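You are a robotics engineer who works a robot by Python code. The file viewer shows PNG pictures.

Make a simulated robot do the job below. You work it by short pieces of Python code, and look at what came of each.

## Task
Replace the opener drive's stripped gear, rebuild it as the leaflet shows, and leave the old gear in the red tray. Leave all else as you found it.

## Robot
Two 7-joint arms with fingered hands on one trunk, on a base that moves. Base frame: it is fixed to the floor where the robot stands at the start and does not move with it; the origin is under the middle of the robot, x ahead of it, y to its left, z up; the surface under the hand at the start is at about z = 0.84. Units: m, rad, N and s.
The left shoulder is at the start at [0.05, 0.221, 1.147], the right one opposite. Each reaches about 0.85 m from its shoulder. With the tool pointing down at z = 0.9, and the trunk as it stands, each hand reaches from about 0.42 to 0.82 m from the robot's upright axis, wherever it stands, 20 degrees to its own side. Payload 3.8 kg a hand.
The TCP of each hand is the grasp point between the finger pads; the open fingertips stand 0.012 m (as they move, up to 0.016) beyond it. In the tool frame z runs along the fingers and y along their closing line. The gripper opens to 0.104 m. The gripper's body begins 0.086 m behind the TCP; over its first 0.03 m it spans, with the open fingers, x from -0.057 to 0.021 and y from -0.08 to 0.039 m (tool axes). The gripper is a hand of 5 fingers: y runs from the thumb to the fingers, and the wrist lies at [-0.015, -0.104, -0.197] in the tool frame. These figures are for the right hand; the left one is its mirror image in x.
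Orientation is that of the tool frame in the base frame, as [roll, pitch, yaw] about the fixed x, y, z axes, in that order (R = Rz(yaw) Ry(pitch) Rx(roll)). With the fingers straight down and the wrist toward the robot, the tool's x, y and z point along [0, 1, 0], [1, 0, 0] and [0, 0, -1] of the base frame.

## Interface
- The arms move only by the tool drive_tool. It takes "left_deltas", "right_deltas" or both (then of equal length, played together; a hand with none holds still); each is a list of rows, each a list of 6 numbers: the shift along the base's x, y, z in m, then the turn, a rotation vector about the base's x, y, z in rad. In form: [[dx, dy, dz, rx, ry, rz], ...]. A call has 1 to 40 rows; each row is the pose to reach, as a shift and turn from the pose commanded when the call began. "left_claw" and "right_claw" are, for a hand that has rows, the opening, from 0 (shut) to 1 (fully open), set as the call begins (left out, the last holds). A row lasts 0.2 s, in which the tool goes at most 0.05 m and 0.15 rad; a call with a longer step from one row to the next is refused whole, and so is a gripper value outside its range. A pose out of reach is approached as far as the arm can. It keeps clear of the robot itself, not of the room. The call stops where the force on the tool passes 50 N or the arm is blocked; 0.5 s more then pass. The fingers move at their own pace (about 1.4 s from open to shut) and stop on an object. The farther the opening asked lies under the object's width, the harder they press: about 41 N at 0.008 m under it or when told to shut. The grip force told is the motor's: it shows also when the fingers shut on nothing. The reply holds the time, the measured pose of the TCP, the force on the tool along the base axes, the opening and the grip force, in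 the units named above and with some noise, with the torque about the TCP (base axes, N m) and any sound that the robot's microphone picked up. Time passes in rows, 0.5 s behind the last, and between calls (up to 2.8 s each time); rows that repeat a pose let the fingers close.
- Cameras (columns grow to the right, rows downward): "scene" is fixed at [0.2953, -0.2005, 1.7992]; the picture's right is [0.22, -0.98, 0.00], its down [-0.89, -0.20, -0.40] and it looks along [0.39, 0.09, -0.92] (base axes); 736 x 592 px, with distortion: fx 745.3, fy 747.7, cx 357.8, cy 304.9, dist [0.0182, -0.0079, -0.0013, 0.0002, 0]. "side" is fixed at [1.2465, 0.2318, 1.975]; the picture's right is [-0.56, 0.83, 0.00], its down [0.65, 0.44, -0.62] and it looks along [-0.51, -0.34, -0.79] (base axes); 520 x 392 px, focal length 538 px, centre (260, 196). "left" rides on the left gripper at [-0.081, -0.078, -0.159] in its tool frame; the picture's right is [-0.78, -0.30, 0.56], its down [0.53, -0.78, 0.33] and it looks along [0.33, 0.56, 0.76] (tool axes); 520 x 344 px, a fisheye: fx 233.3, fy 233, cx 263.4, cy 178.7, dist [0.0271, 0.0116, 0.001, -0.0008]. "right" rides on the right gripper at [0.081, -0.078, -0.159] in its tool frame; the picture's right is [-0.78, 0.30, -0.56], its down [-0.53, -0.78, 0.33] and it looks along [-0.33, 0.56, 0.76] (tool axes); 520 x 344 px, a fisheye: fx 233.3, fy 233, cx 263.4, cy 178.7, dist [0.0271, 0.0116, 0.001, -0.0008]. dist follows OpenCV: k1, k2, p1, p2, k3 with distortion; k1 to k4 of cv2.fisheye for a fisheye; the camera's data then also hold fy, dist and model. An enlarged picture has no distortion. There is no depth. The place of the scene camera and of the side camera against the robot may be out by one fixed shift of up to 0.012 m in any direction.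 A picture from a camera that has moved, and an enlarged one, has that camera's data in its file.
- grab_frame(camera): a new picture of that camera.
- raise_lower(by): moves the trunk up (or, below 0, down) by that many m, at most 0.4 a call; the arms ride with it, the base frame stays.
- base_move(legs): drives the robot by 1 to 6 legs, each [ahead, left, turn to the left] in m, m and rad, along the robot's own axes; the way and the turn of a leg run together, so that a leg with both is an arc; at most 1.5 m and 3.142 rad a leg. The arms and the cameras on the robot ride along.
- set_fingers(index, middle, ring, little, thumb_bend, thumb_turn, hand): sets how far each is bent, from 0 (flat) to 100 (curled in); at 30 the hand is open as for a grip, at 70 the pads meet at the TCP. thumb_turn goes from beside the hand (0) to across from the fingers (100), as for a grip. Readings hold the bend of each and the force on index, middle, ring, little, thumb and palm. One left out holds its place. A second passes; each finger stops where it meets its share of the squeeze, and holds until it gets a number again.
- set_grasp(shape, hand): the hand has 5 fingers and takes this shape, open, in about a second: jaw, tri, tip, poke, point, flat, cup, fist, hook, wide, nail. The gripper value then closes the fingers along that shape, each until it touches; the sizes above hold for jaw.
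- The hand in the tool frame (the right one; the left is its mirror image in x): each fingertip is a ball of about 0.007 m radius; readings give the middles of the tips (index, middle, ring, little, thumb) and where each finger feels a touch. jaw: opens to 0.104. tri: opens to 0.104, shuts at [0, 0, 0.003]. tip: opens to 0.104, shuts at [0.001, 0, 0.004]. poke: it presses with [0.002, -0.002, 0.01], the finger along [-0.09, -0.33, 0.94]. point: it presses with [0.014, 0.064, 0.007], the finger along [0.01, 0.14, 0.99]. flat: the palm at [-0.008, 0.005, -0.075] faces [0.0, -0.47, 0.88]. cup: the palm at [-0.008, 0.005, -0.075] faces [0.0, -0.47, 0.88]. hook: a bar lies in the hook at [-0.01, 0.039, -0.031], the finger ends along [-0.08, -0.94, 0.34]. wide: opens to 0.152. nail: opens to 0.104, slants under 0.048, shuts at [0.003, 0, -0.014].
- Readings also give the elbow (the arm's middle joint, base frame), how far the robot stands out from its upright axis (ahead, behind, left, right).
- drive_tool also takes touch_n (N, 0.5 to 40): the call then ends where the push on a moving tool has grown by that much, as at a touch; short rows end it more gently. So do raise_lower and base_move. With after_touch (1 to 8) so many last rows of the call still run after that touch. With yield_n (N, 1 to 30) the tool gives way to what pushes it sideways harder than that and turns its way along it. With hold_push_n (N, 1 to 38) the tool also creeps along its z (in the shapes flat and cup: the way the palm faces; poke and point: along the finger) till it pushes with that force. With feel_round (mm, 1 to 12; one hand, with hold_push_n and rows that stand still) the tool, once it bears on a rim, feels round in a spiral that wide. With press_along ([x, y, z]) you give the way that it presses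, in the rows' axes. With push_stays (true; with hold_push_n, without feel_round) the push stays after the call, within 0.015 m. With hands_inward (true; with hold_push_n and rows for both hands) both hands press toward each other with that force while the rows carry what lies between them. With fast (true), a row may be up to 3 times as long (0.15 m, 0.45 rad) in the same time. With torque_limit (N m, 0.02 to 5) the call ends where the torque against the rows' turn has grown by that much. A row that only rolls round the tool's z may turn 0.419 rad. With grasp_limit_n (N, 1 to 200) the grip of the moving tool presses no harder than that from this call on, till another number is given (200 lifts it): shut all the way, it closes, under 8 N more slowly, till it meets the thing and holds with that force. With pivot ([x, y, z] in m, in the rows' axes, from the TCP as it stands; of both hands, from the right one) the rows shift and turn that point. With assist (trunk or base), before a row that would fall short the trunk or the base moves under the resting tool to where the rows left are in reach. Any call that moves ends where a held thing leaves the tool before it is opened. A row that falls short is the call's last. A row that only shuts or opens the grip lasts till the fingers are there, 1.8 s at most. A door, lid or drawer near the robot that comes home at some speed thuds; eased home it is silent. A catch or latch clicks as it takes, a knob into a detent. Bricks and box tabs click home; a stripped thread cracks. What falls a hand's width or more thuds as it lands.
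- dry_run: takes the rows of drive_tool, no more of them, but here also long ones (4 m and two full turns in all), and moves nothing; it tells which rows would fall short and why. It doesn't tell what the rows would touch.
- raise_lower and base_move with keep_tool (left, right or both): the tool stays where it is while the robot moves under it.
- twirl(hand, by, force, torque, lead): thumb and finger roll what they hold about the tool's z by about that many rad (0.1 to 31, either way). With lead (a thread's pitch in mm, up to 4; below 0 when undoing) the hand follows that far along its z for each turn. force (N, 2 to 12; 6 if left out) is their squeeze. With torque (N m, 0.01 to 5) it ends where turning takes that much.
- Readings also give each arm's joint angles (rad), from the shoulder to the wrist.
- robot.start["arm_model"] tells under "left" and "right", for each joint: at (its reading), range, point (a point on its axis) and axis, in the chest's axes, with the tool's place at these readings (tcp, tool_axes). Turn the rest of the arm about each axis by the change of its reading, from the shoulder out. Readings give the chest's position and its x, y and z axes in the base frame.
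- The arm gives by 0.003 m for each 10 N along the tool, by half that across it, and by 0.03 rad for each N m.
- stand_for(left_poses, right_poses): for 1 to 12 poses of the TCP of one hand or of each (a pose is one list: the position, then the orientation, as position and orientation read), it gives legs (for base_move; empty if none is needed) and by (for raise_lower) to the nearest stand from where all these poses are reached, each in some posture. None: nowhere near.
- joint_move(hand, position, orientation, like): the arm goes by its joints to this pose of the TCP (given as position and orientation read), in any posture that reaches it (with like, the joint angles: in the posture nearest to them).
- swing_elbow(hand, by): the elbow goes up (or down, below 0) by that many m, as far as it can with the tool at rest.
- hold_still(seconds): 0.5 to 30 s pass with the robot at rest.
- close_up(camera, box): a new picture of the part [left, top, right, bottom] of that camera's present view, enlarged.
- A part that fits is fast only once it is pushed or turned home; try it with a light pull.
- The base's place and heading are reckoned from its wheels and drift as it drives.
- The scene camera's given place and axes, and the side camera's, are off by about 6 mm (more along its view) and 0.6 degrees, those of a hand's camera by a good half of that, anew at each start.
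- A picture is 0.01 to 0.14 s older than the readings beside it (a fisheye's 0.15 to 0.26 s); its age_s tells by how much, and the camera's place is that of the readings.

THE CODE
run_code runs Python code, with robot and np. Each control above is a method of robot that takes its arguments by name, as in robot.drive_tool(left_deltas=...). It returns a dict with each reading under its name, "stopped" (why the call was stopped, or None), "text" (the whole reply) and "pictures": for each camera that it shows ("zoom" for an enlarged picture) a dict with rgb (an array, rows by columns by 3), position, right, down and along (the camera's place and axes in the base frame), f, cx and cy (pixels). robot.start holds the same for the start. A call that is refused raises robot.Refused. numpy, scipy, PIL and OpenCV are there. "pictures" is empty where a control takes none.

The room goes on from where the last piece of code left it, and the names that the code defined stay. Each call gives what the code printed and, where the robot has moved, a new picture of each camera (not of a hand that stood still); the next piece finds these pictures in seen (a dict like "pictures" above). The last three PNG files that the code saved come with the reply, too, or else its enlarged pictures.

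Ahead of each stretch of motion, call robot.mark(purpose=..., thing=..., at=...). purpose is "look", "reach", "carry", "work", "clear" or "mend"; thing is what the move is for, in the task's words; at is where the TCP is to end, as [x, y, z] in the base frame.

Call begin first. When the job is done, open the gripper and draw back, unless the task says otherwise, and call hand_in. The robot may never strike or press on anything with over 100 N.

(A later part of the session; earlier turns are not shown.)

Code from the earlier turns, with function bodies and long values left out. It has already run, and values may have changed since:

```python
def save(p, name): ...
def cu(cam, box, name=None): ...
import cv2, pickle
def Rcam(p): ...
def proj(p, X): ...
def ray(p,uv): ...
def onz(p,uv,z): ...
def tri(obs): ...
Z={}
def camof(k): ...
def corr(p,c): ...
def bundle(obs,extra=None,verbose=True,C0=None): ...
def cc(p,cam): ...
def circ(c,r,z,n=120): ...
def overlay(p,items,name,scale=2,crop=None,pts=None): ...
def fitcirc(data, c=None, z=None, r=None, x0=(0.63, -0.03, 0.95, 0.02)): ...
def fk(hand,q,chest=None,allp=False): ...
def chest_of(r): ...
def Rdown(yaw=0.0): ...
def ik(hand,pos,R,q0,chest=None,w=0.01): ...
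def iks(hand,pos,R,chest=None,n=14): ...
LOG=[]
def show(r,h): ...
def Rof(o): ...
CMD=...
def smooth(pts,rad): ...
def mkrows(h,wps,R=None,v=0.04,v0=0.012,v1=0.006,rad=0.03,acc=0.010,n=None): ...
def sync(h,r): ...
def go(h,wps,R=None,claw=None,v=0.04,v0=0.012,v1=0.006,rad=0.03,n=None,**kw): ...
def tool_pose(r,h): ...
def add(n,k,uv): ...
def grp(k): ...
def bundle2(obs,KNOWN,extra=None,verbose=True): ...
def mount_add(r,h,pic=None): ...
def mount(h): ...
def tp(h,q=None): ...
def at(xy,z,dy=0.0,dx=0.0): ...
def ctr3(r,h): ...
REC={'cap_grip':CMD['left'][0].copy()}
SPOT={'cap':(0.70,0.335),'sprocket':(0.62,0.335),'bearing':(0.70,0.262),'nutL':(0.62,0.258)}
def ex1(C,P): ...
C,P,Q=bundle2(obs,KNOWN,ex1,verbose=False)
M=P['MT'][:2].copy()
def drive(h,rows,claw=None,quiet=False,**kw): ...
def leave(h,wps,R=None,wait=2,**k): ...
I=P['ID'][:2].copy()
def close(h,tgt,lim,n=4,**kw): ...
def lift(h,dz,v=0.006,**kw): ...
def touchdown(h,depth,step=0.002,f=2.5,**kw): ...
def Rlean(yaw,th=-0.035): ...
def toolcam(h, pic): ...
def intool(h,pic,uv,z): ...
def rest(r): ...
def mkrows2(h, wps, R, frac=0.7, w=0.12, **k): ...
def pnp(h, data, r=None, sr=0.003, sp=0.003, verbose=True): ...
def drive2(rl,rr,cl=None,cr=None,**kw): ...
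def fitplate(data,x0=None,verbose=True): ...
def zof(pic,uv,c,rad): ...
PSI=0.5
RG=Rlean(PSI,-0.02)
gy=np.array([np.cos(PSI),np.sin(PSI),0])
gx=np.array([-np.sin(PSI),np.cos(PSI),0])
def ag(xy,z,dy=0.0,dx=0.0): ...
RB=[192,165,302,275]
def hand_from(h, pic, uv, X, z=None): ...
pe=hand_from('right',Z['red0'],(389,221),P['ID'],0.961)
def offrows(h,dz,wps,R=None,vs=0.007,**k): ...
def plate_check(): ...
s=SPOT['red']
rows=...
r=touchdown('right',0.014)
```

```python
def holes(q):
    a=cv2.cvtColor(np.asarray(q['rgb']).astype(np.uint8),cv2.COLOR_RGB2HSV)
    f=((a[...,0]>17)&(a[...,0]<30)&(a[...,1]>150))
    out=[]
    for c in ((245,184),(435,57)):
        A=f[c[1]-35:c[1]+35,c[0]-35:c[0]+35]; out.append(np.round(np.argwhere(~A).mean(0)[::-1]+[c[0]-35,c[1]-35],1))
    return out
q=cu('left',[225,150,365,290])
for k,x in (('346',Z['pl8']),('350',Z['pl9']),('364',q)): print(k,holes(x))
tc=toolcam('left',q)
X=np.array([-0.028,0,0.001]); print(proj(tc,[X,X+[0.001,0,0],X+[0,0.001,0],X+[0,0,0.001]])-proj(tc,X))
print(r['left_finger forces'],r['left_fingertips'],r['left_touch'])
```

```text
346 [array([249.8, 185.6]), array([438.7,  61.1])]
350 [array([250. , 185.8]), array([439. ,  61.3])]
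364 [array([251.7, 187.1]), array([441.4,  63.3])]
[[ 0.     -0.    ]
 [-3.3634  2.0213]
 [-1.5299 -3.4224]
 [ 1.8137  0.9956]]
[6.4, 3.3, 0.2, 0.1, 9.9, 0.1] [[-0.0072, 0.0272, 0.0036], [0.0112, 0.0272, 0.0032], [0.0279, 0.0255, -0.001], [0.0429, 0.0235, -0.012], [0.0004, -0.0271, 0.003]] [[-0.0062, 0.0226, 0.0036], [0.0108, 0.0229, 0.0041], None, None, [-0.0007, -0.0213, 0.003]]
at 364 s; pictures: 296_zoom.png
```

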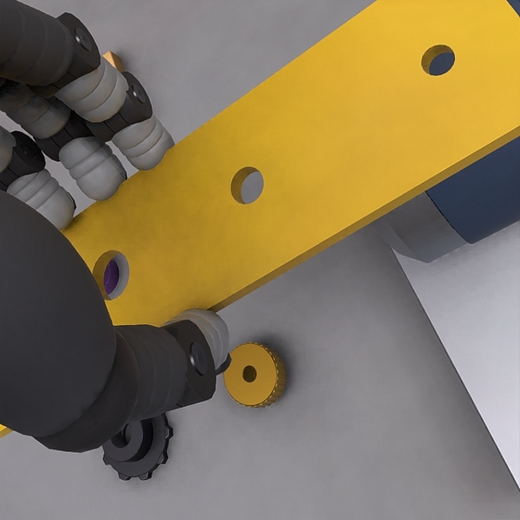

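```python
REC['red_park']=CMD['right'][0].copy()
a=cc(Z['sc6'],'scene'); zs=P['S2a'][2]
S1=np.mean([onz(a,uv,zs) for uv in [(173,159),(218,164),(135,366),(90,359)]],0); S2=np.mean([P[n] for n in('S2a','S2b','S2c','S2d')],0)
print(S1,S2); SP=(S1+S2)/2
rl=mkrows('left',[(0.76,0.31,1.0),at(SP,0.93),at(SP,0.866)],rad=0.06,v=0.03,v0=0.006,v1=0.004)
s=SPOT['red']
rr=leave('right',[ag(s,0.95),ag((0.625,-0.21),1.02),ag(M,1.03,-0.0007),ag(M,0.958,-0.0007)],rad=[0.06,0.06,0.02],v0=0.008,v1=0.003)
print(len(rl),len(rr)); print(robot.dry_run(left_deltas=rl)['text'])
robot.mark(purpose='carry',thing='top plate onto its two wooden rests',at=list(at(SP,0.858)))
r=drive('left',rl,quiet=True); print(r['stopped'])
r=touchdown('left',0.016,f=3.5)
print(tp('left')[0])
Z['pl10']=cu('left',[225,150,365,290],'a.png'); Z['sc19']=cu('scene',[0,130,190,282],'b.png')
```

```text
[0.7974 0.4004 0.8502] [0.8026 0.2855 0.8501]
13 17
every row is in reach
left fingertips at the last pose, as now bent (base frame): [[0.826, 0.338, 0.863], [0.826, 0.355, 0.864], [0.824, 0.372, 0.868], [0.821, 0.387, 0.879], [0.772, 0.342, 0.863]]
stopped in row 13 (left hand): the held thing left the tool; the commanded pose is now the measured one
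stopped: stopped in row 3 (left hand): the force on the tool changed by as much as was asked; the commanded pose now lies on the row's line, as far along as the tool got | t 368.7
left pos [0.798, 0.3425, 0.8686] ori [3.122, -0.002, 1.621] F [-0.6, -0.1, -0.4] T [0.01, 0.01, -0.04] w 0.0 ff [0.0, 0.0, 0.1, 0.0, 0.0, 0.0]
  tips [[-0.0076, 0.0053, 0.0054], [0.0109, 0.0046, 0.0026], [0.029, 0.0042, 0.0006], [0.0432, 0.0063, -0.0132], [0.0017, -0.0032, 0.0024]] bend [69.0, 71.0, 71.0, 71.0, 70.0, 100.0]
  cmd [0.8    0.3429 0.8686] q [1.751, 0.702, -1.948, 0.941, 1.555, -0.67, 0.4] touch None meanF None grip 11.9
[0.7988 0.3423 0.8688]
at 369 s; pictures: scene, left, side, a.png, b.png
```

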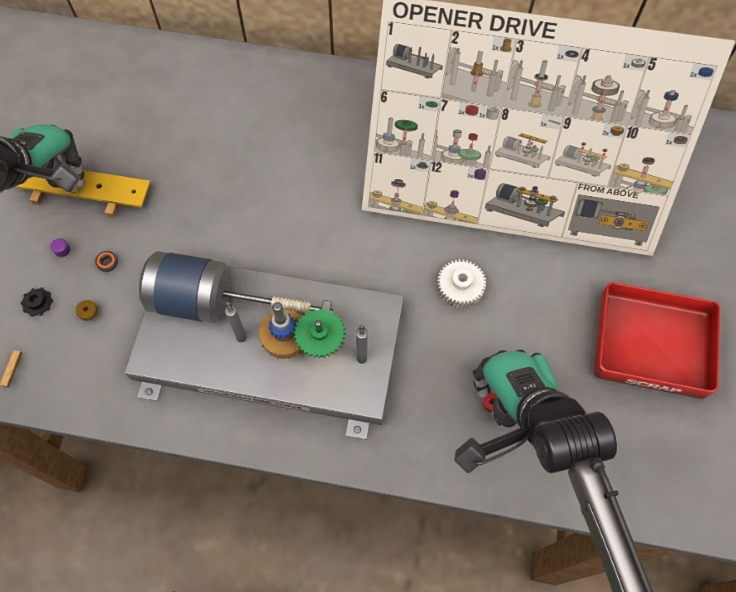

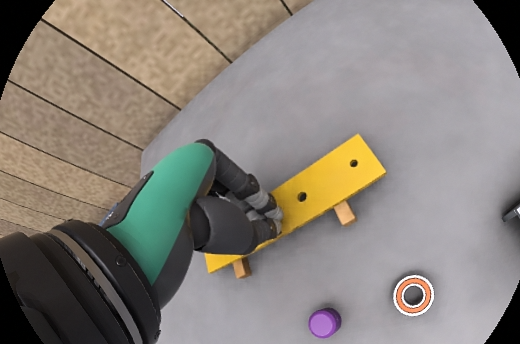

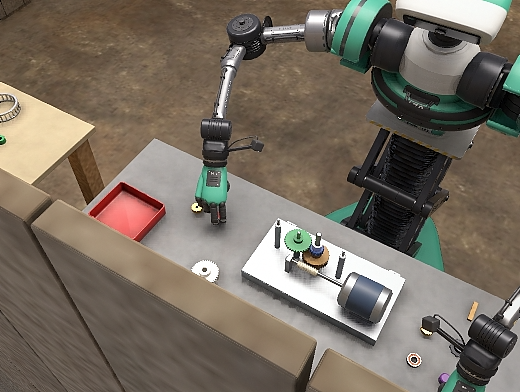

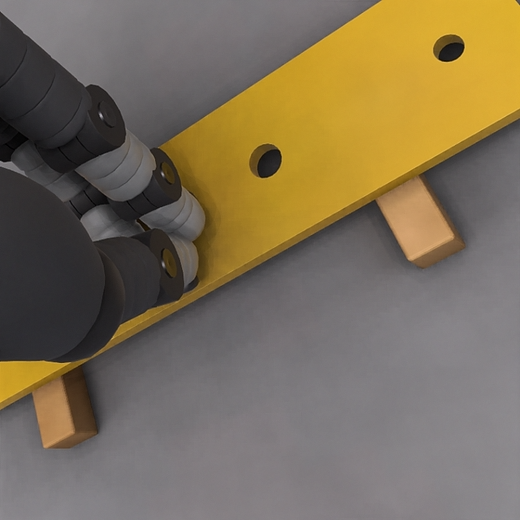

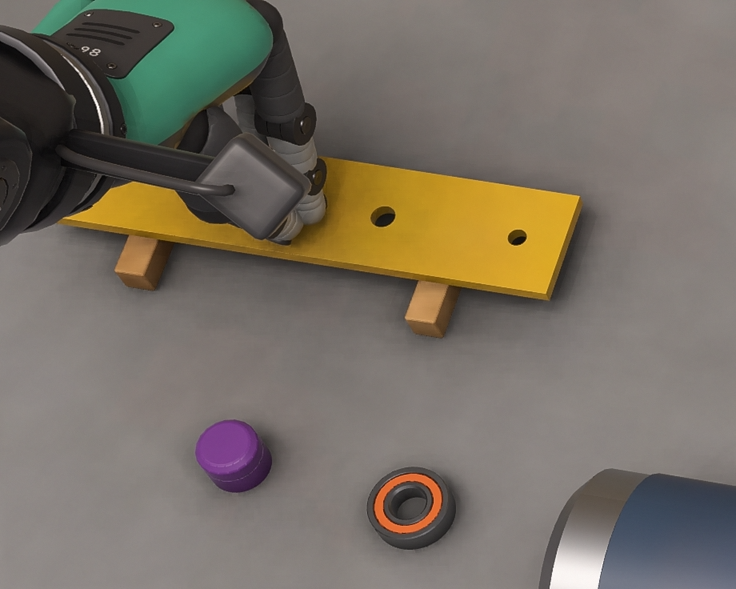

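```python
print(rest(LOG[-2]), LOG[-2]['left_position'])
CMD['left'][0]=np.array([0.7985,0.3425,0.8687])
robot.mark(purpose='reach',thing='silver spacer',at=list(ag(M,0.955)))
rl=mkrows('left',[CMD['left'][0]+[0,0,0.035]],v=0.012,v0=0.01)
r=drive2(rl,rr,cl=0.062,cr=0.038)
print(tp('right')[0])
Z['sil0']=cu('right',RB,'a.png'); cu('side',[270,195,357,260],'b.png'); cu('scene',[440,350,562,448],'c.png');
```

```text
['stopped in row 13 (left hand): the held thing left the tool; the commanded pose is now the measured one'] [0.7976, 0.3425, 0.8714]
stopped: None | t 372.5
left pos [0.7987, 0.3438, 0.9048] ori [3.122, -0.002, 1.621] F [0.5, 0.3, 0.2] T [0.0, 0.01, -0.01] w 0.0608 ff [0.1, 0.0, 0.1, 0.0, 0.0, 0.0]
  tips [[-0.0056, 0.0373, 0.0038], [0.0106, 0.0378, 0.005], [0.0283, 0.0388, 0.0003], [0.043, 0.0405, -0.0119], [0.0005, -0.0388, 0.0024]] bend [46.0, 46.0, 46.0, 46.0, 48.0, 100.0]
  cmd [0.7985 0.3425 0.9037] [1.805, 0.723, -1.922, 0.972, 1.55, -0.737, 0.394]
stopped: None | t 372.5
right pos [0.6293, -0.0299, 0.957] ori [3.127, 0.003, 2.069] F [-0.4, 0.2, 0.4] T [0.03, 0.01, 0.01] w 0.0355 ff [0.0, 0.0, 0.1, 0.0, 0.0, 0.1]
  tips [[0.0091, 0.0258, 0.0037], [-0.0075, 0.0252, 0.0038], [-0.0251, -0.0076, -0.0552], [-0.0361, -0.0079, -0.0608], [-0.0003, -0.0265, 0.0029]] bend [55.0, 55.0, 95.0, 96.0, 56.0, 100.0]
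  cmd [ 0.627  -0.0282  0.958 ] [1.351, 0.602, -1.129, 1.813, 0.953, -1.309, 0.604]
[]
[ 0.6288 -0.0307  0.9571]
at 373 s; pictures: scene, right, left, side, a.png, b.png, c.png
```

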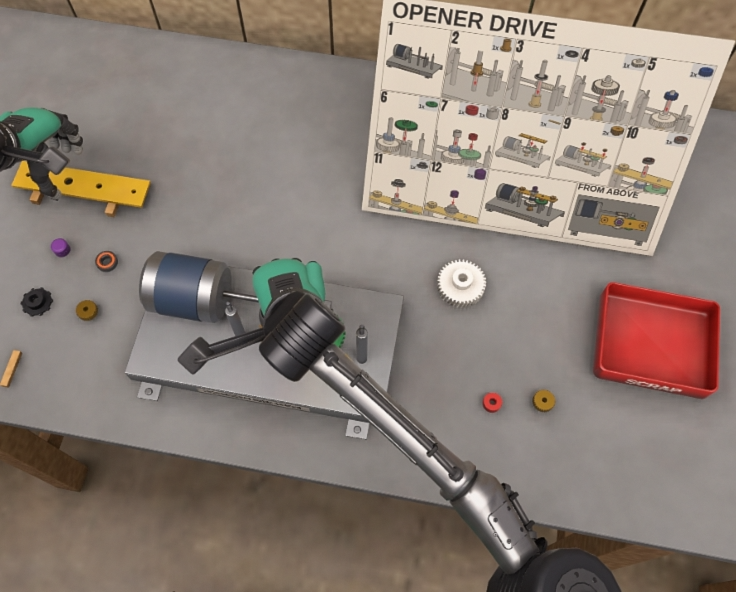

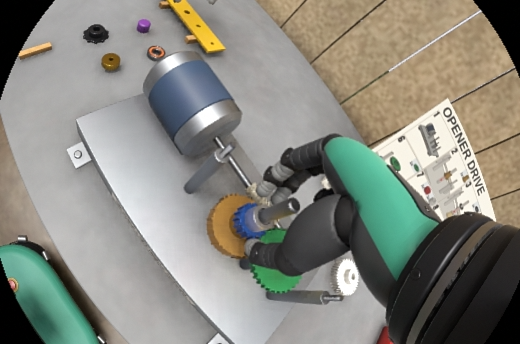

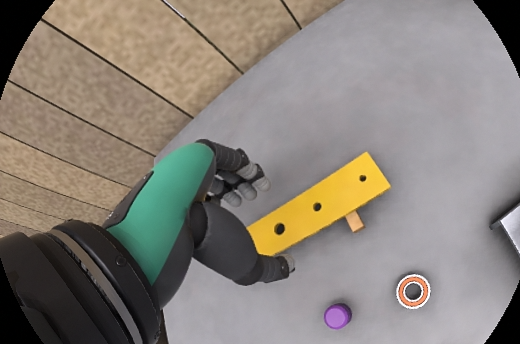

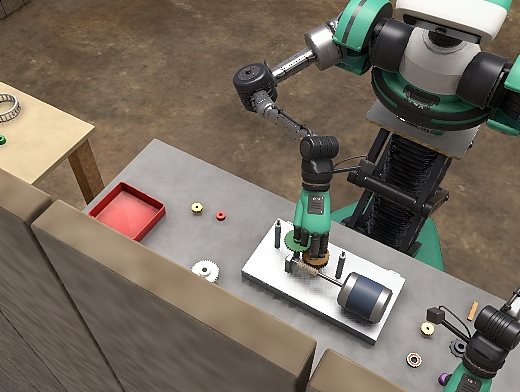

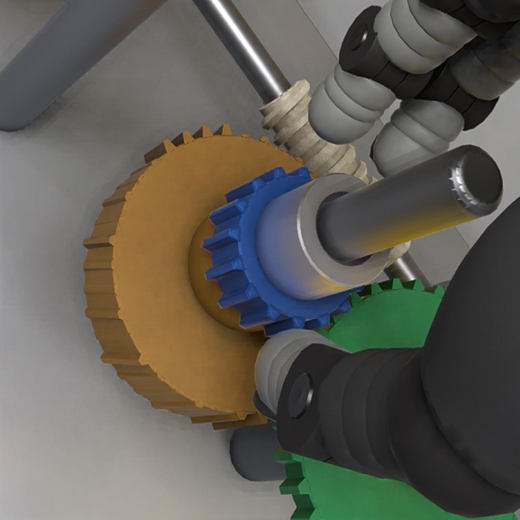

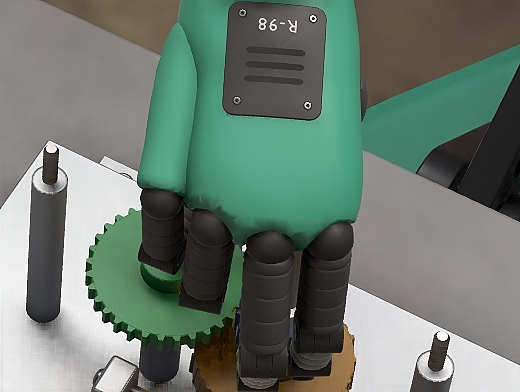

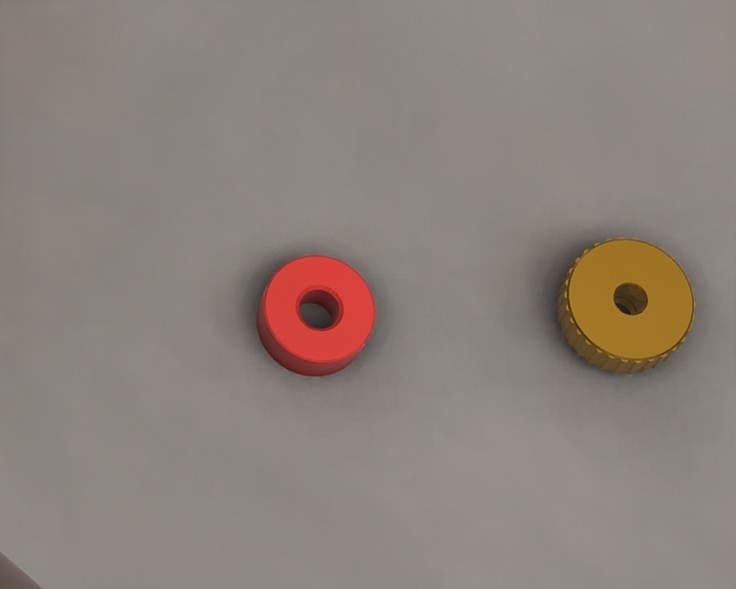

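```python
pe=hand_from('right',Z['sil0'],(480,179),P['MT'],0.957); print(pe, hand_from('right',Z['sil0'],(346,228),[0.6269,-0.028,0.958],0.957))
CMD['right'][0]=np.r_[(pe[:2]+np.array([0.629,-0.0303]))/2,0.957]
r=close('right',ag(M,0.956,-0.0007),9)
mount_add(r,'right'); print(tp('right')[0],ctr3(r,'right'))
Z['sil1']=cu('right',RB,'a.png')
```

```text
[ 0.6302 -0.0294  0.957 ] [ 0.6284 -0.0298  0.957 ]
stopped: None | t 374.0
right pos [0.6256, -0.0277, 0.9553] ori [3.125, 0.003, 2.069] F [1.6, 2.2, 0.4] T [0.0, -0.01, -0.01] w 0.0136 ff [3.9, 5.4, 0.1, 0.0, 5.7, 0.0]
  tips [[0.0092, 0.0124, 0.0041], [-0.0085, 0.0153, 0.0044], [-0.0252, -0.006, -0.0585], [-0.0362, -0.0073, -0.0649], [0.0, -0.0146, 0.0024]] bend [65.0, 63.0, 97.0, 98.0, 64.0, 100.0]
  cmd [ 0.627  -0.0282  0.956 ] q [1.347, 0.602, -1.131, 1.822, 0.946, -1.311, 0.613] touch [[0.0054, 0.0085, 0.0037], [-0.0072, 0.0105, 0.0057], None, None, [-0.0002, -0.0097, 0.0038]] meanF [1.09, 0.88, 0.47] grip 8.7
[ 0.6261 -0.0268  0.9563] (array([-0.0017,  0.0011]), 0.0158, array([ 0.6274, -0.0287,  0.9517]))
at 374 s; pictures: scene, right, side, a.png
```

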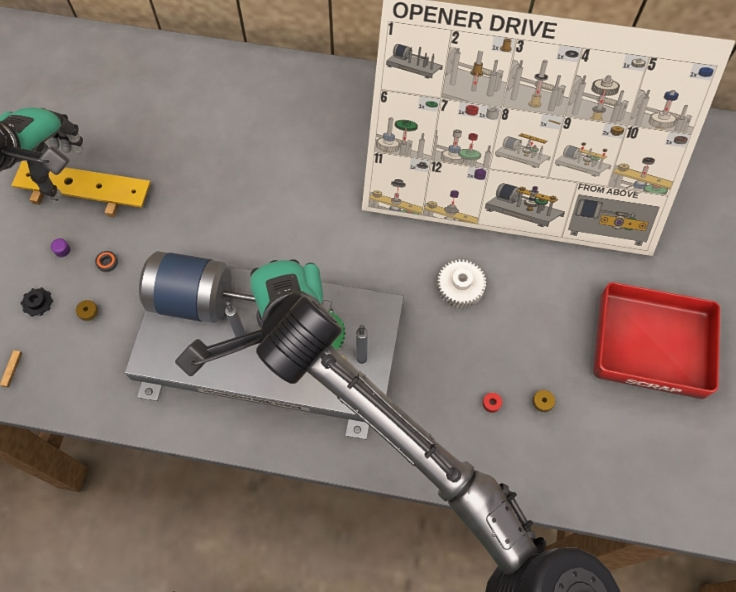

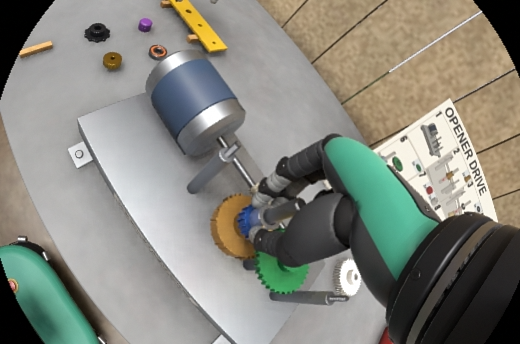

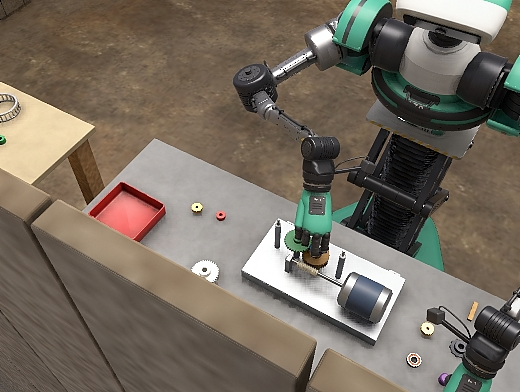

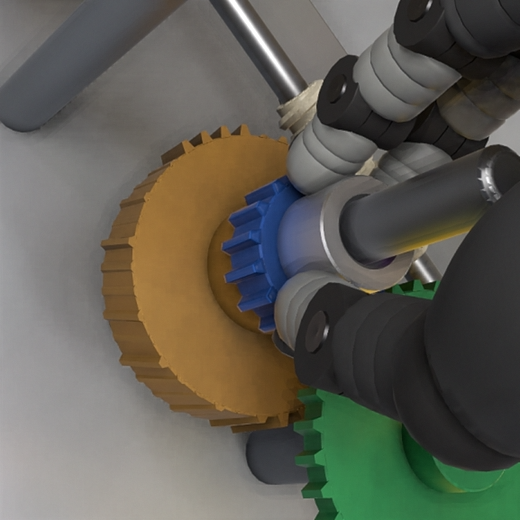

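```python
CMD['right'][0]=np.array([0.6259,-0.0277,0.9558])
REC['sil_grip']=np.array([0.6268,-0.0273,0.9558])
s=SPOT['silver']
robot.mark(purpose='carry',thing='silver spacer to the table',at=list(ag(s,0.853)))
def shifted(rows,d): return [[r_[0]+d[0],r_[1]+d[1]]+r_[2:] for r_ in rows]
d=(0.0009,0.0004); CMD['right'][0][:2]+=d
rows=offrows('right',0.058,[CMD['right'][0]*[1,1,0]+[0,0,1.028],ag((0.625,-0.17),1.02),ag(s,0.95),ag(s,0.859)],vs=0.009,rad=[0.012,0.05,0.05],v1=0.003)
CMD['right'][0][:2]-=d
r=drive('right',shifted(rows,d),quiet=True); print(r['stopped'])
if not r['stopped']:
    r=touchdown('right',0.014)
print(tp('right')[0],ctr3(r,'right'))
Z['sil2']=cu('right',RB,'a.png'); Z['sc20']=cu('scene',[240,280,362,378],'b.png')
```

```text
None
stopped: stopped in row 6 (right hand): the force on the tool changed by as much as was asked; the commanded pose now lies on the row's line, as far along as the tool got | t 380.3
right pos [0.6194, -0.2413, 0.8527] ori [3.127, 0.003, 2.069] F [-0.1, -0.5, 1.2] T [-0.04, 0.02, 0.0] w 0.0135 ff [4.2, 5.6, 0.0, 0.0, 9.6, 0.0]
  tips [[0.009, 0.0111, 0.0043], [-0.0089, 0.0152, 0.0035], [-0.0246, -0.0044, -0.0644], [-0.0364, -0.0062, -0.0711], [0.0, -0.0159, 0.0035]] bend [66.0, 64.0, 100.0, 100.0, 64.0, 100.0]
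  cmd [ 0.62   -0.24    0.8527] q [1.028, 1.14, -1.038, 1.848, 1.173, -0.892, 0.176] touch [[0.0051, 0.008, 0.0036], [-0.0072, 0.0107, 0.0037], None, None, [-0.0014, -0.0115, 0.004]] meanF None grip 8.8
[ 0.6197 -0.2402  0.8534] (array([-0.0029,  0.0001]), 0.0162, array([ 0.6209, -0.2438,  0.8489]))
at 380 s; pictures: scene, right, side, a.png, b.png
```

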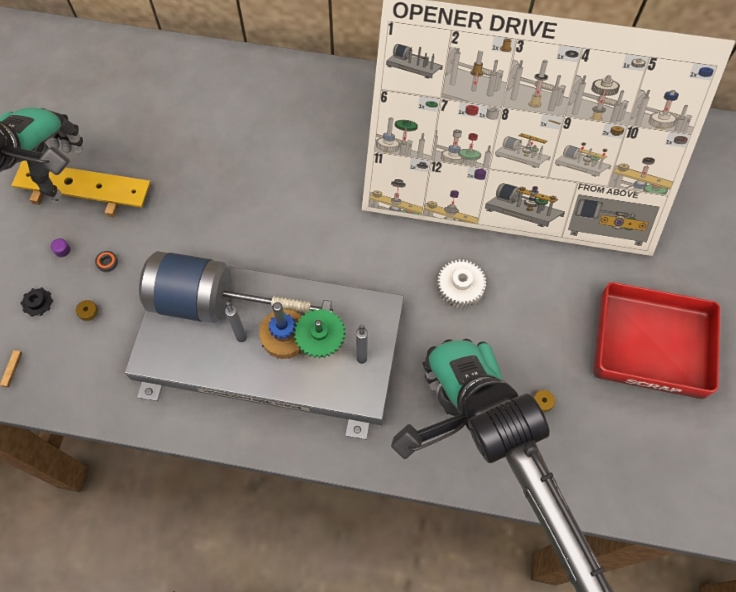

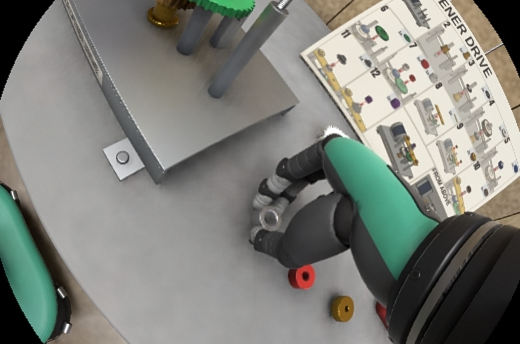

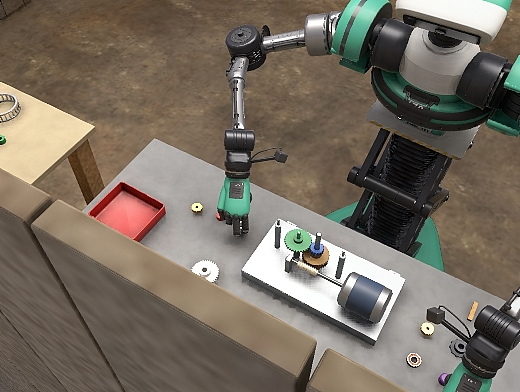

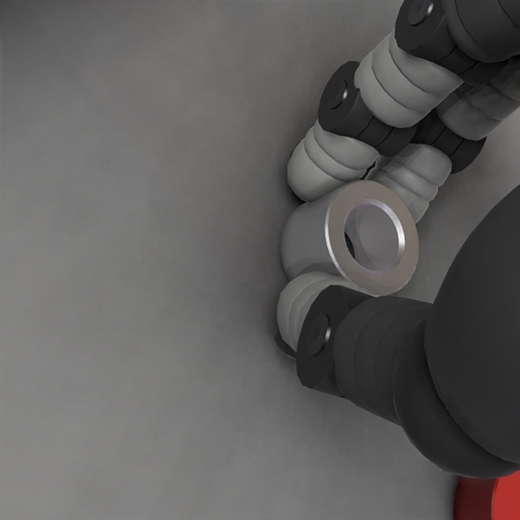

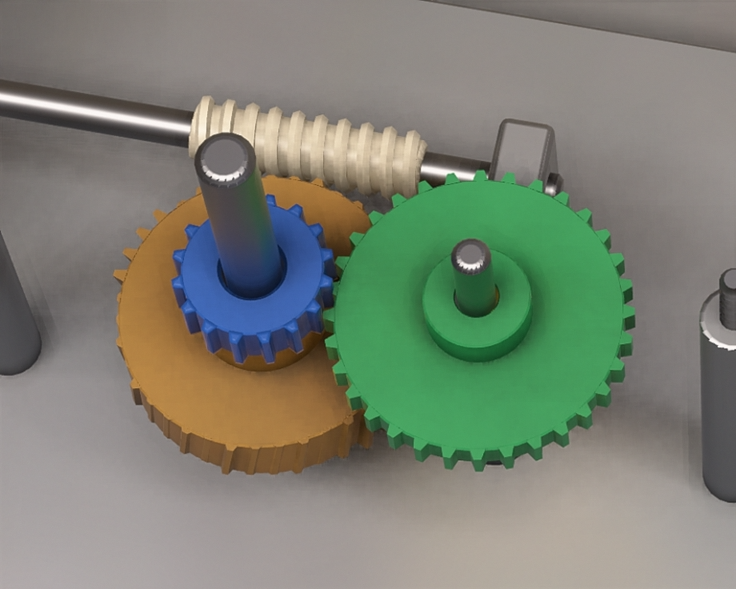

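```python
REC['sil_park']=CMD['right'][0].copy()
s=SPOT['silver']
robot.mark(purpose='reach',thing='green gear',at=list(ag(I,0.949)))
rr=leave('right',[ag(s,0.95),ag((0.625,-0.18),1.015),ag(I,1.015,-0.0007),ag(I,0.955,-0.0007)],rad=[0.05,0.04,0.025],v0=0.008,v1=0.003)
r=drive('right',rr,claw=0.035,quiet=True)
r=touchdown('right',0.008,step=0.001,f=1.8)
print(tp('right')[0])
Z['grn0']=cu('right',RB,'a.png'); cu('side',[255,195,342,260],'b.png');
```

```text
stopped: stopped in row 7 (right hand): the force on the tool changed by as much as was asked; the commanded pose now lies on the row's line, as far along as the tool got | t 386.4
right pos [0.6268, -0.0754, 0.951] ori [3.125, 0.003, 2.069] F [-0.6, 0.0, 0.9] T [0.01, -0.03, 0.01] w 0.0365 ff [0.6, 0.1, 0.0, 0.0, 0.3, 0.0]
  tips [[0.0092, 0.0236, 0.0042], [-0.0081, 0.0248, 0.0042], [-0.0252, -0.0075, -0.0563], [-0.0368, -0.0082, -0.0615], [-0.0004, -0.026, 0.0027]] bend [57.0, 56.0, 95.0, 96.0, 55.0, 100.0]
  cmd [ 0.6291 -0.0752  0.951 ] q [1.29, 0.724, -1.072, 1.862, 0.991, -1.276, 0.525] touch [[0.0131, 0.0253, 0.0119], None, None, None, [0.0, -0.0261, 0.0105]] meanF None grip 0.1
[ 0.6284 -0.0763  0.9508]
at 386 s; pictures: scene, right, side, a.png, b.png
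```

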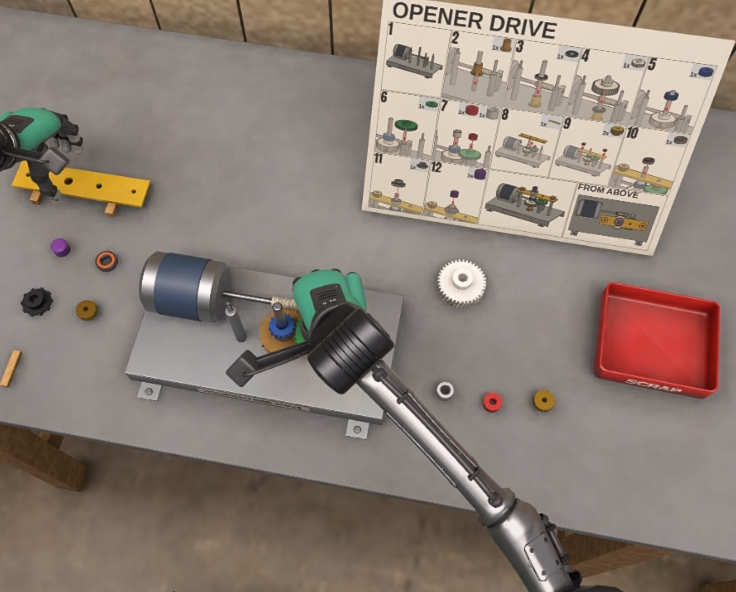

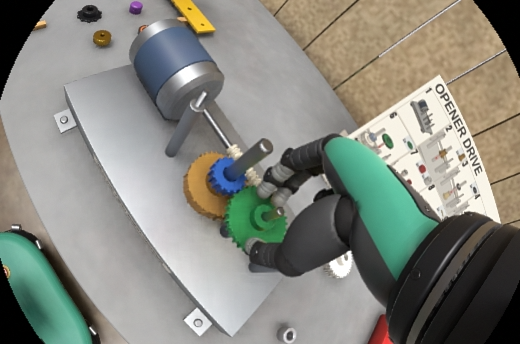

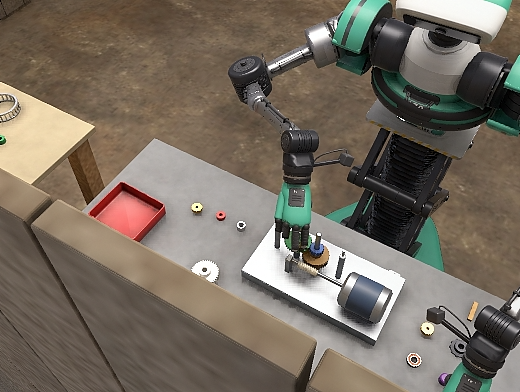

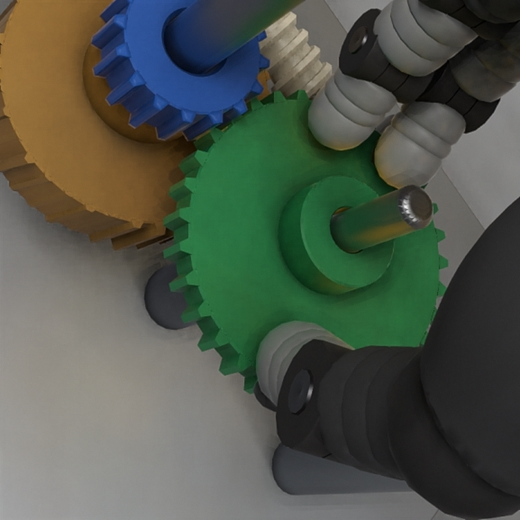

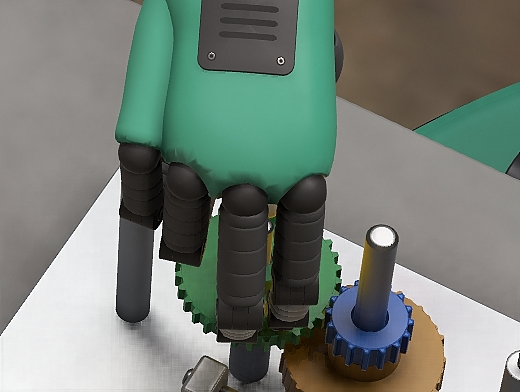

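```python
print(hand_from('right',Z['grn0'],(419,206),P['ID'],0.951))
r=drive('right',[[0.0008,0.0003,-0.0012,0,0,0]]*4,claw=0.0,grasp_limit_n=8)
mount_add(r,'right'); print(tp('right')[0],ctr3(r,'right'))
Z['grn1']=cu('right',RB,'a.png')
```

```text
[ 0.6266 -0.0745  0.951 ]
stopped: None | t 387.6
right pos [0.6269, -0.0754, 0.9509] ori [3.125, 0.005, 2.069] F [-0.3, -0.7, 3.1] T [-0.02, 0.01, -0.04] w 0.0264 ff [4.0, 2.7, 0.1, 0.0, 5.6, 0.0]
  tips [[0.0088, 0.0163, 0.0026], [-0.009, 0.0174, 0.0042], [-0.0253, -0.0067, -0.0576], [-0.0358, -0.0084, -0.0629], [0.0003, -0.0252, 0.0027]] bend [63.0, 63.0, 96.0, 97.0, 57.0, 100.0]
  cmd [ 0.6299 -0.0749  0.9498] q [1.29, 0.724, -1.072, 1.862, 0.99, -1.276, 0.525] touch [[0.0077, 0.0135, 0.0067], [-0.0074, 0.0136, 0.0057], None, None, [-0.0018, -0.0271, 0.011]] meanF [-0.01, -0.2, 3.01] grip 8.5
[ 0.6283 -0.0762  0.9507] (array([-0.0013, -0.0032]), 0.022, array([ 0.6247, -0.0781,  0.9477]))
at 388 s; pictures: scene, right, side, a.png
```

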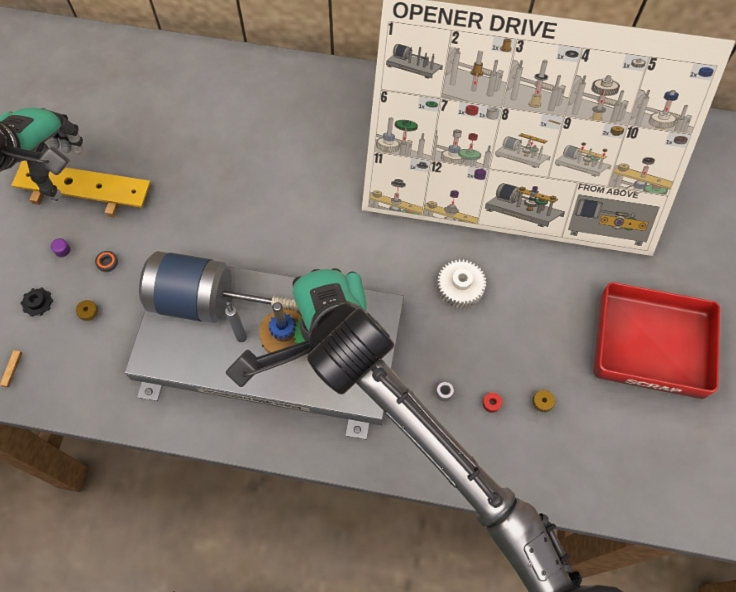

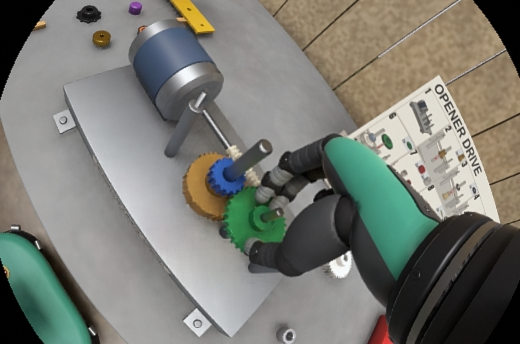

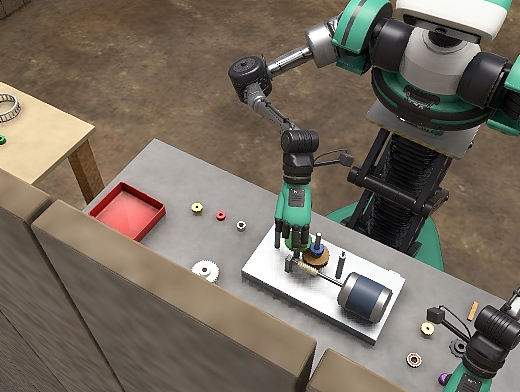

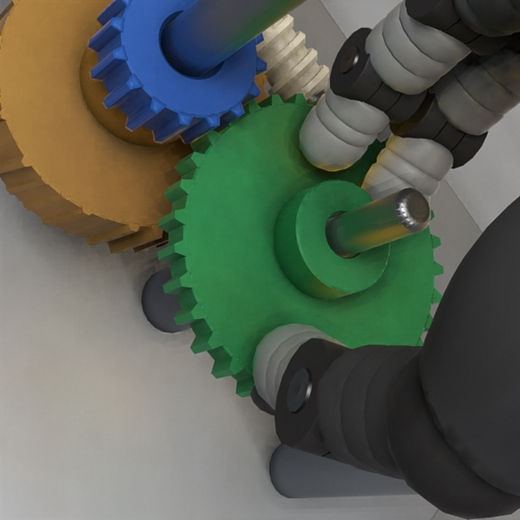

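```python
r=drive('right',[[0.0005,0,0.0016,0,0,0]]*4,claw=0.0,grasp_limit_n=8)
print(tp('right')[0],ctr3(r,'right'))
Z['grn2']=cu('right',RB,'a.png')
```

```text
stopped: None | t 388.6
right pos [0.6264, -0.0748, 0.9506] ori [3.127, 0.003, 2.069] F [-1.3, -0.7, 1.6] T [0.02, -0.01, -0.02] w 0.0239 ff [4.7, 2.3, 0.1, 0.1, 6.5, 0.0]
  tips [[0.0074, 0.0157, 0.0047], [-0.0087, 0.0162, 0.0027], [-0.0252, -0.0051, -0.0637], [-0.0362, -0.0066, -0.0694], [0.0003, -0.0252, 0.0027]] bend [64.0, 64.0, 100.0, 100.0, 57.0, 100.0]
  cmd [ 0.6304 -0.0749  0.9514] q [1.292, 0.723, -1.072, 1.859, 0.993, -1.276, 0.524] touch [[0.0076, 0.013, 0.0076], [-0.0057, 0.0106, 0.0037], None, None, [-0.0025, -0.0281, 0.0123]] meanF [-1.61, -0.5, 1.24] grip 7.8
[ 0.6288 -0.0754  0.9513] (array([-0.0013, -0.0039]), 0.0214, array([ 0.6237, -0.0777,  0.9472]))
at 389 s; pictures: scene, side, a.png
```

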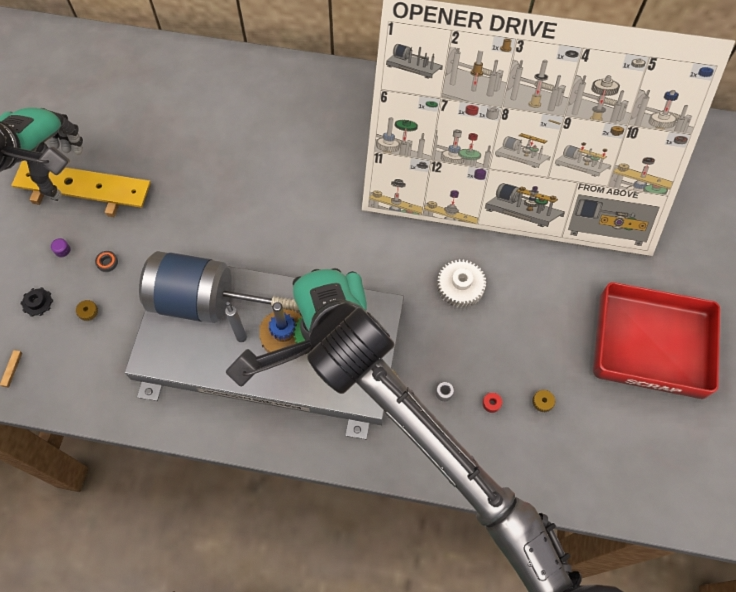

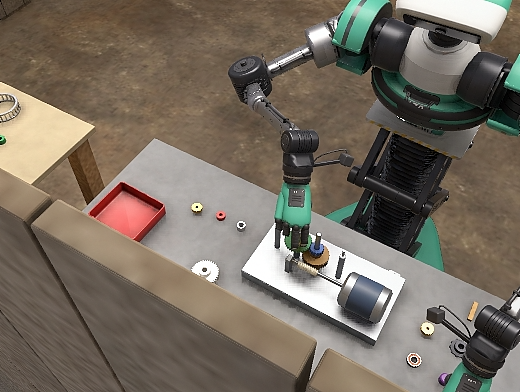

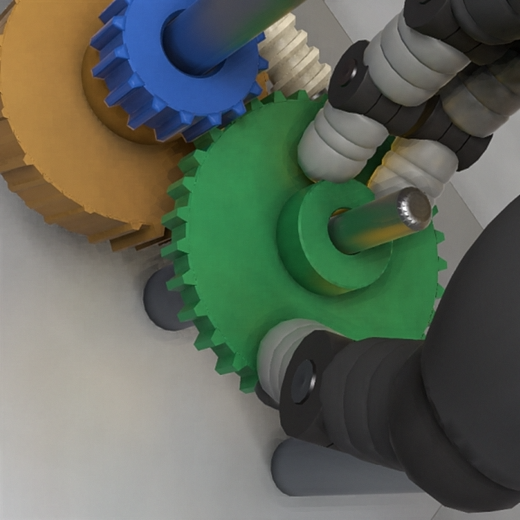

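```python
robot.mark(purpose='mend',thing='free the thumb nail and grip the green gear hub',at=list(ag(I,0.951)))
r=drive('right',[[0,0,0.001,0,0,0],[0,0,0.0025,0,0,0],[0,0,0.0025,0,0,0]],claw=0.029)
Z['t']=cu('right',RB,'a.png')
print(tp('right')[0])
```

```text
stopped: None | t 389.7
right pos [0.6306, -0.0757, 0.9538] ori [3.127, 0.003, 2.069] F [-0.3, -0.5, 0.0] T [0.03, 0.03, -0.03] w 0.0313 ff [0.0, 0.0, 0.0, 0.0, 0.0, 0.0]
  tips [[0.0086, 0.0212, 0.0045], [-0.0083, 0.0225, 0.0038], [-0.0247, -0.0067, -0.0559], [-0.0355, -0.0079, -0.0614], [0.0007, -0.0235, 0.003]] bend [59.0, 59.0, 96.0, 96.0, 58.0, 100.0]
  cmd [ 0.6304 -0.0749  0.9539] q [1.295, 0.723, -1.07, 1.859, 0.997, -1.281, 0.522] touch None meanF None grip 0.0
[ 0.6296 -0.0765  0.9533]
at 390 s; pictures: scene, right, side, a.png
```

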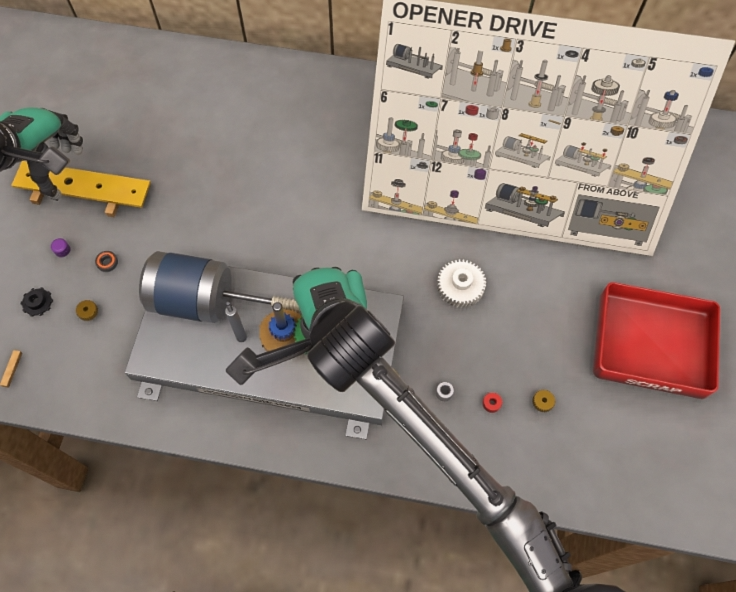

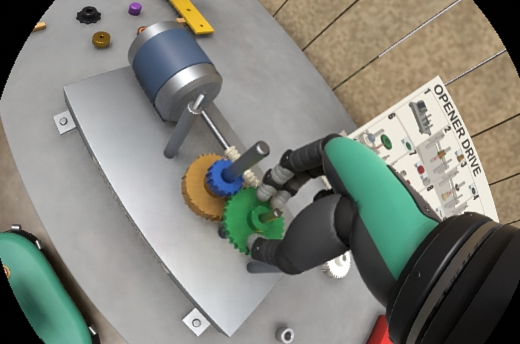

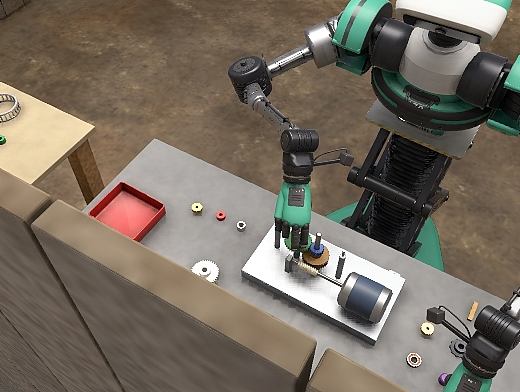

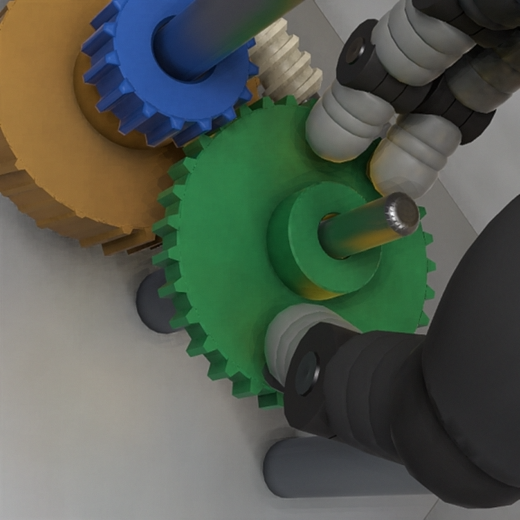

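```python
r=drive('right',[[-0.0008,0.0003,-0.0015,0,0,0],[-0.0008,0.0003,-0.0027,0,0,0]],claw=0.0245)
r=drive('right',[[0,0,0,0,0,0]]*3,claw=0.0,grasp_limit_n=7)
print(tp('right')[0],ctr3(r,'right'))
Z['grn3']=cu('right',RB,'a.png')
```

```text
stopped: None | t 390.6
right pos [0.6278, -0.0752, 0.9501] ori [3.127, 0.003, 2.069] F [-0.8, 0.9, 0.8] T [0.02, 0.0, 0.02] w 0.0251 ff [0.9, 1.0, 0.0, 0.0, 2.0, 0.1]
  tips [[0.0091, 0.0174, 0.0026], [-0.0085, 0.0166, 0.0033], [-0.025, -0.0072, -0.0577], [-0.0357, -0.0077, -0.0642], [0.0, -0.0158, 0.0004]] bend [63.0, 63.0, 97.0, 98.0, 61.0, 100.0]
  cmd [ 0.6296 -0.0746  0.9512] q [1.29, 0.724, -1.072, 1.862, 0.991, -1.278, 0.524] touch [[0.0059, 0.0108, 0.003], [-0.0048, 0.0117, 0.0036], None, None, [-0.0004, -0.0077, 0.0026]] meanF None grip 7.9
stopped: None | t 392.4
right pos [0.6264, -0.0741, 0.9505] ori [3.125, 0.003, 2.069] F [-0.1, -0.2, 2.7] T [0.05, 0.03, 0.0] w 0.0211 ff [2.6, 2.2, 0.0, 0.1, 5.6, 0.1]
  tips [[0.0089, 0.0162, 0.0025], [-0.0092, 0.0154, 0.0029], [-0.0252, -0.0048, -0.0648], [-0.0367, -0.0066, -0.0709], [-0.0001, -0.0145, 0.0013]] bend [64.0, 64.0, 100.0, 100.0, 62.0, 100.0]
  cmd [ 0.6296 -0.0746  0.9512] q [1.288, 0.726, -1.07, 1.864, 0.99, -1.276, 0.525] touch [[0.0068, 0.0124, 0.0047], [-0.0057, 0.0118, 0.0032], None, None, [0.0006, -0.0103, 0.0039]] meanF [0.13, 0.33, 0.98] grip 7.7
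[ 0.6284 -0.0739  0.9503] (array([0.0005, 0.002 ]), 0.0165, array([ 0.628 , -0.0727,  0.9483]))
at 392 s; pictures: scene, right, side, a.png
```

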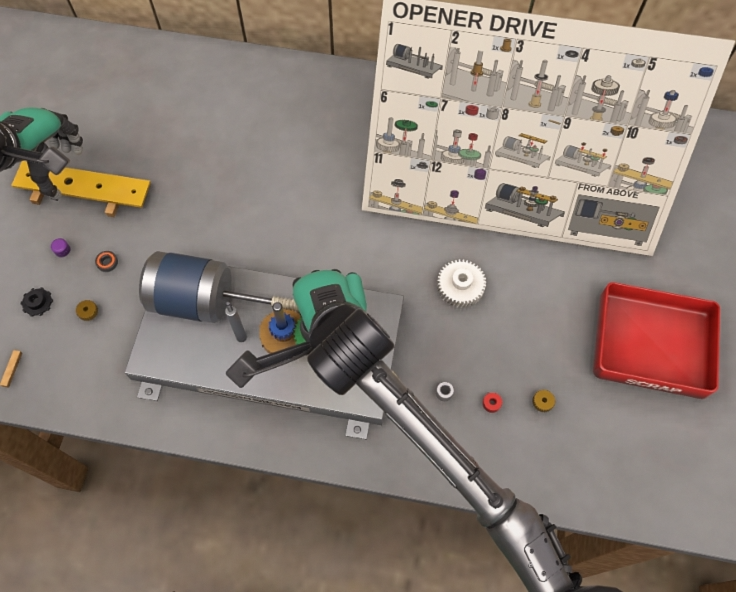

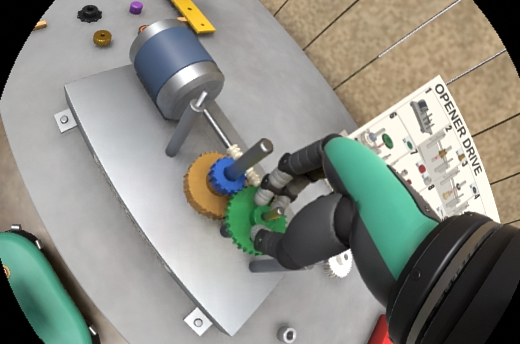

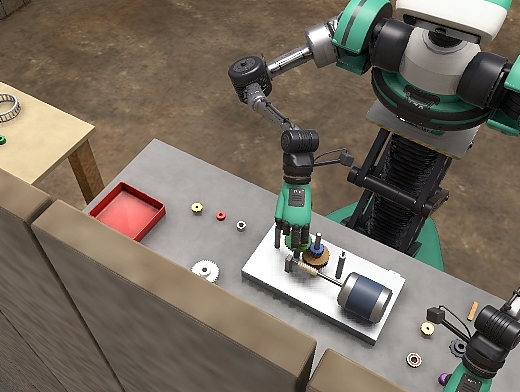

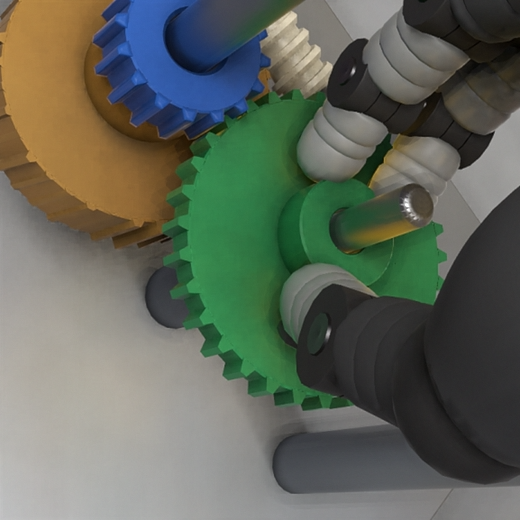

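```python
REC['grn_grip']=CMD['right'][0].copy()
s=SPOT['green']
robot.mark(purpose='carry',thing='green gear off its pin to the table',at=list(ag(s,0.858)))
r=lift('right',0.018,v=0.005,touch_n=5)
print(tp('right')[0],ctr3(r,'right'))
Z['grn4']=cu('right',RB,'a.png'); cu('side',[255,195,342,260],'b.png');
```

```text
stopped: None | t 393.9
right pos [0.6276, -0.0736, 0.9673] ori [3.127, 0.003, 2.069] F [-0.4, -0.5, -0.8] T [-0.04, -0.02, 0.01] w 0.021 ff [1.7, 1.7, 0.0, 0.1, 4.0, 0.0]
  tips [[0.0089, 0.0162, 0.0025], [-0.0092, 0.0154, 0.0029], [-0.0252, -0.0048, -0.0648], [-0.0367, -0.0066, -0.0709], [-0.0001, -0.0145, 0.0013]] bend [64.0, 64.0, 100.0, 100.0, 62.0, 100.0]
  cmd [ 0.6296 -0.0746  0.9692] q [1.316, 0.716, -1.052, 1.859, 1.016, -1.311, 0.52] touch [[0.0061, 0.0114, 0.0045], [-0.0055, 0.0108, 0.0041], None, None, [-0.001, -0.0093, 0.0044]] meanF None grip 7.1
[ 0.6275 -0.0756  0.9667] (array([0.0005, 0.002 ]), 0.0165, array([ 0.6292, -0.0722,  0.9651]))
at 394 s; pictures: scene, right, side, a.png, b.png
```

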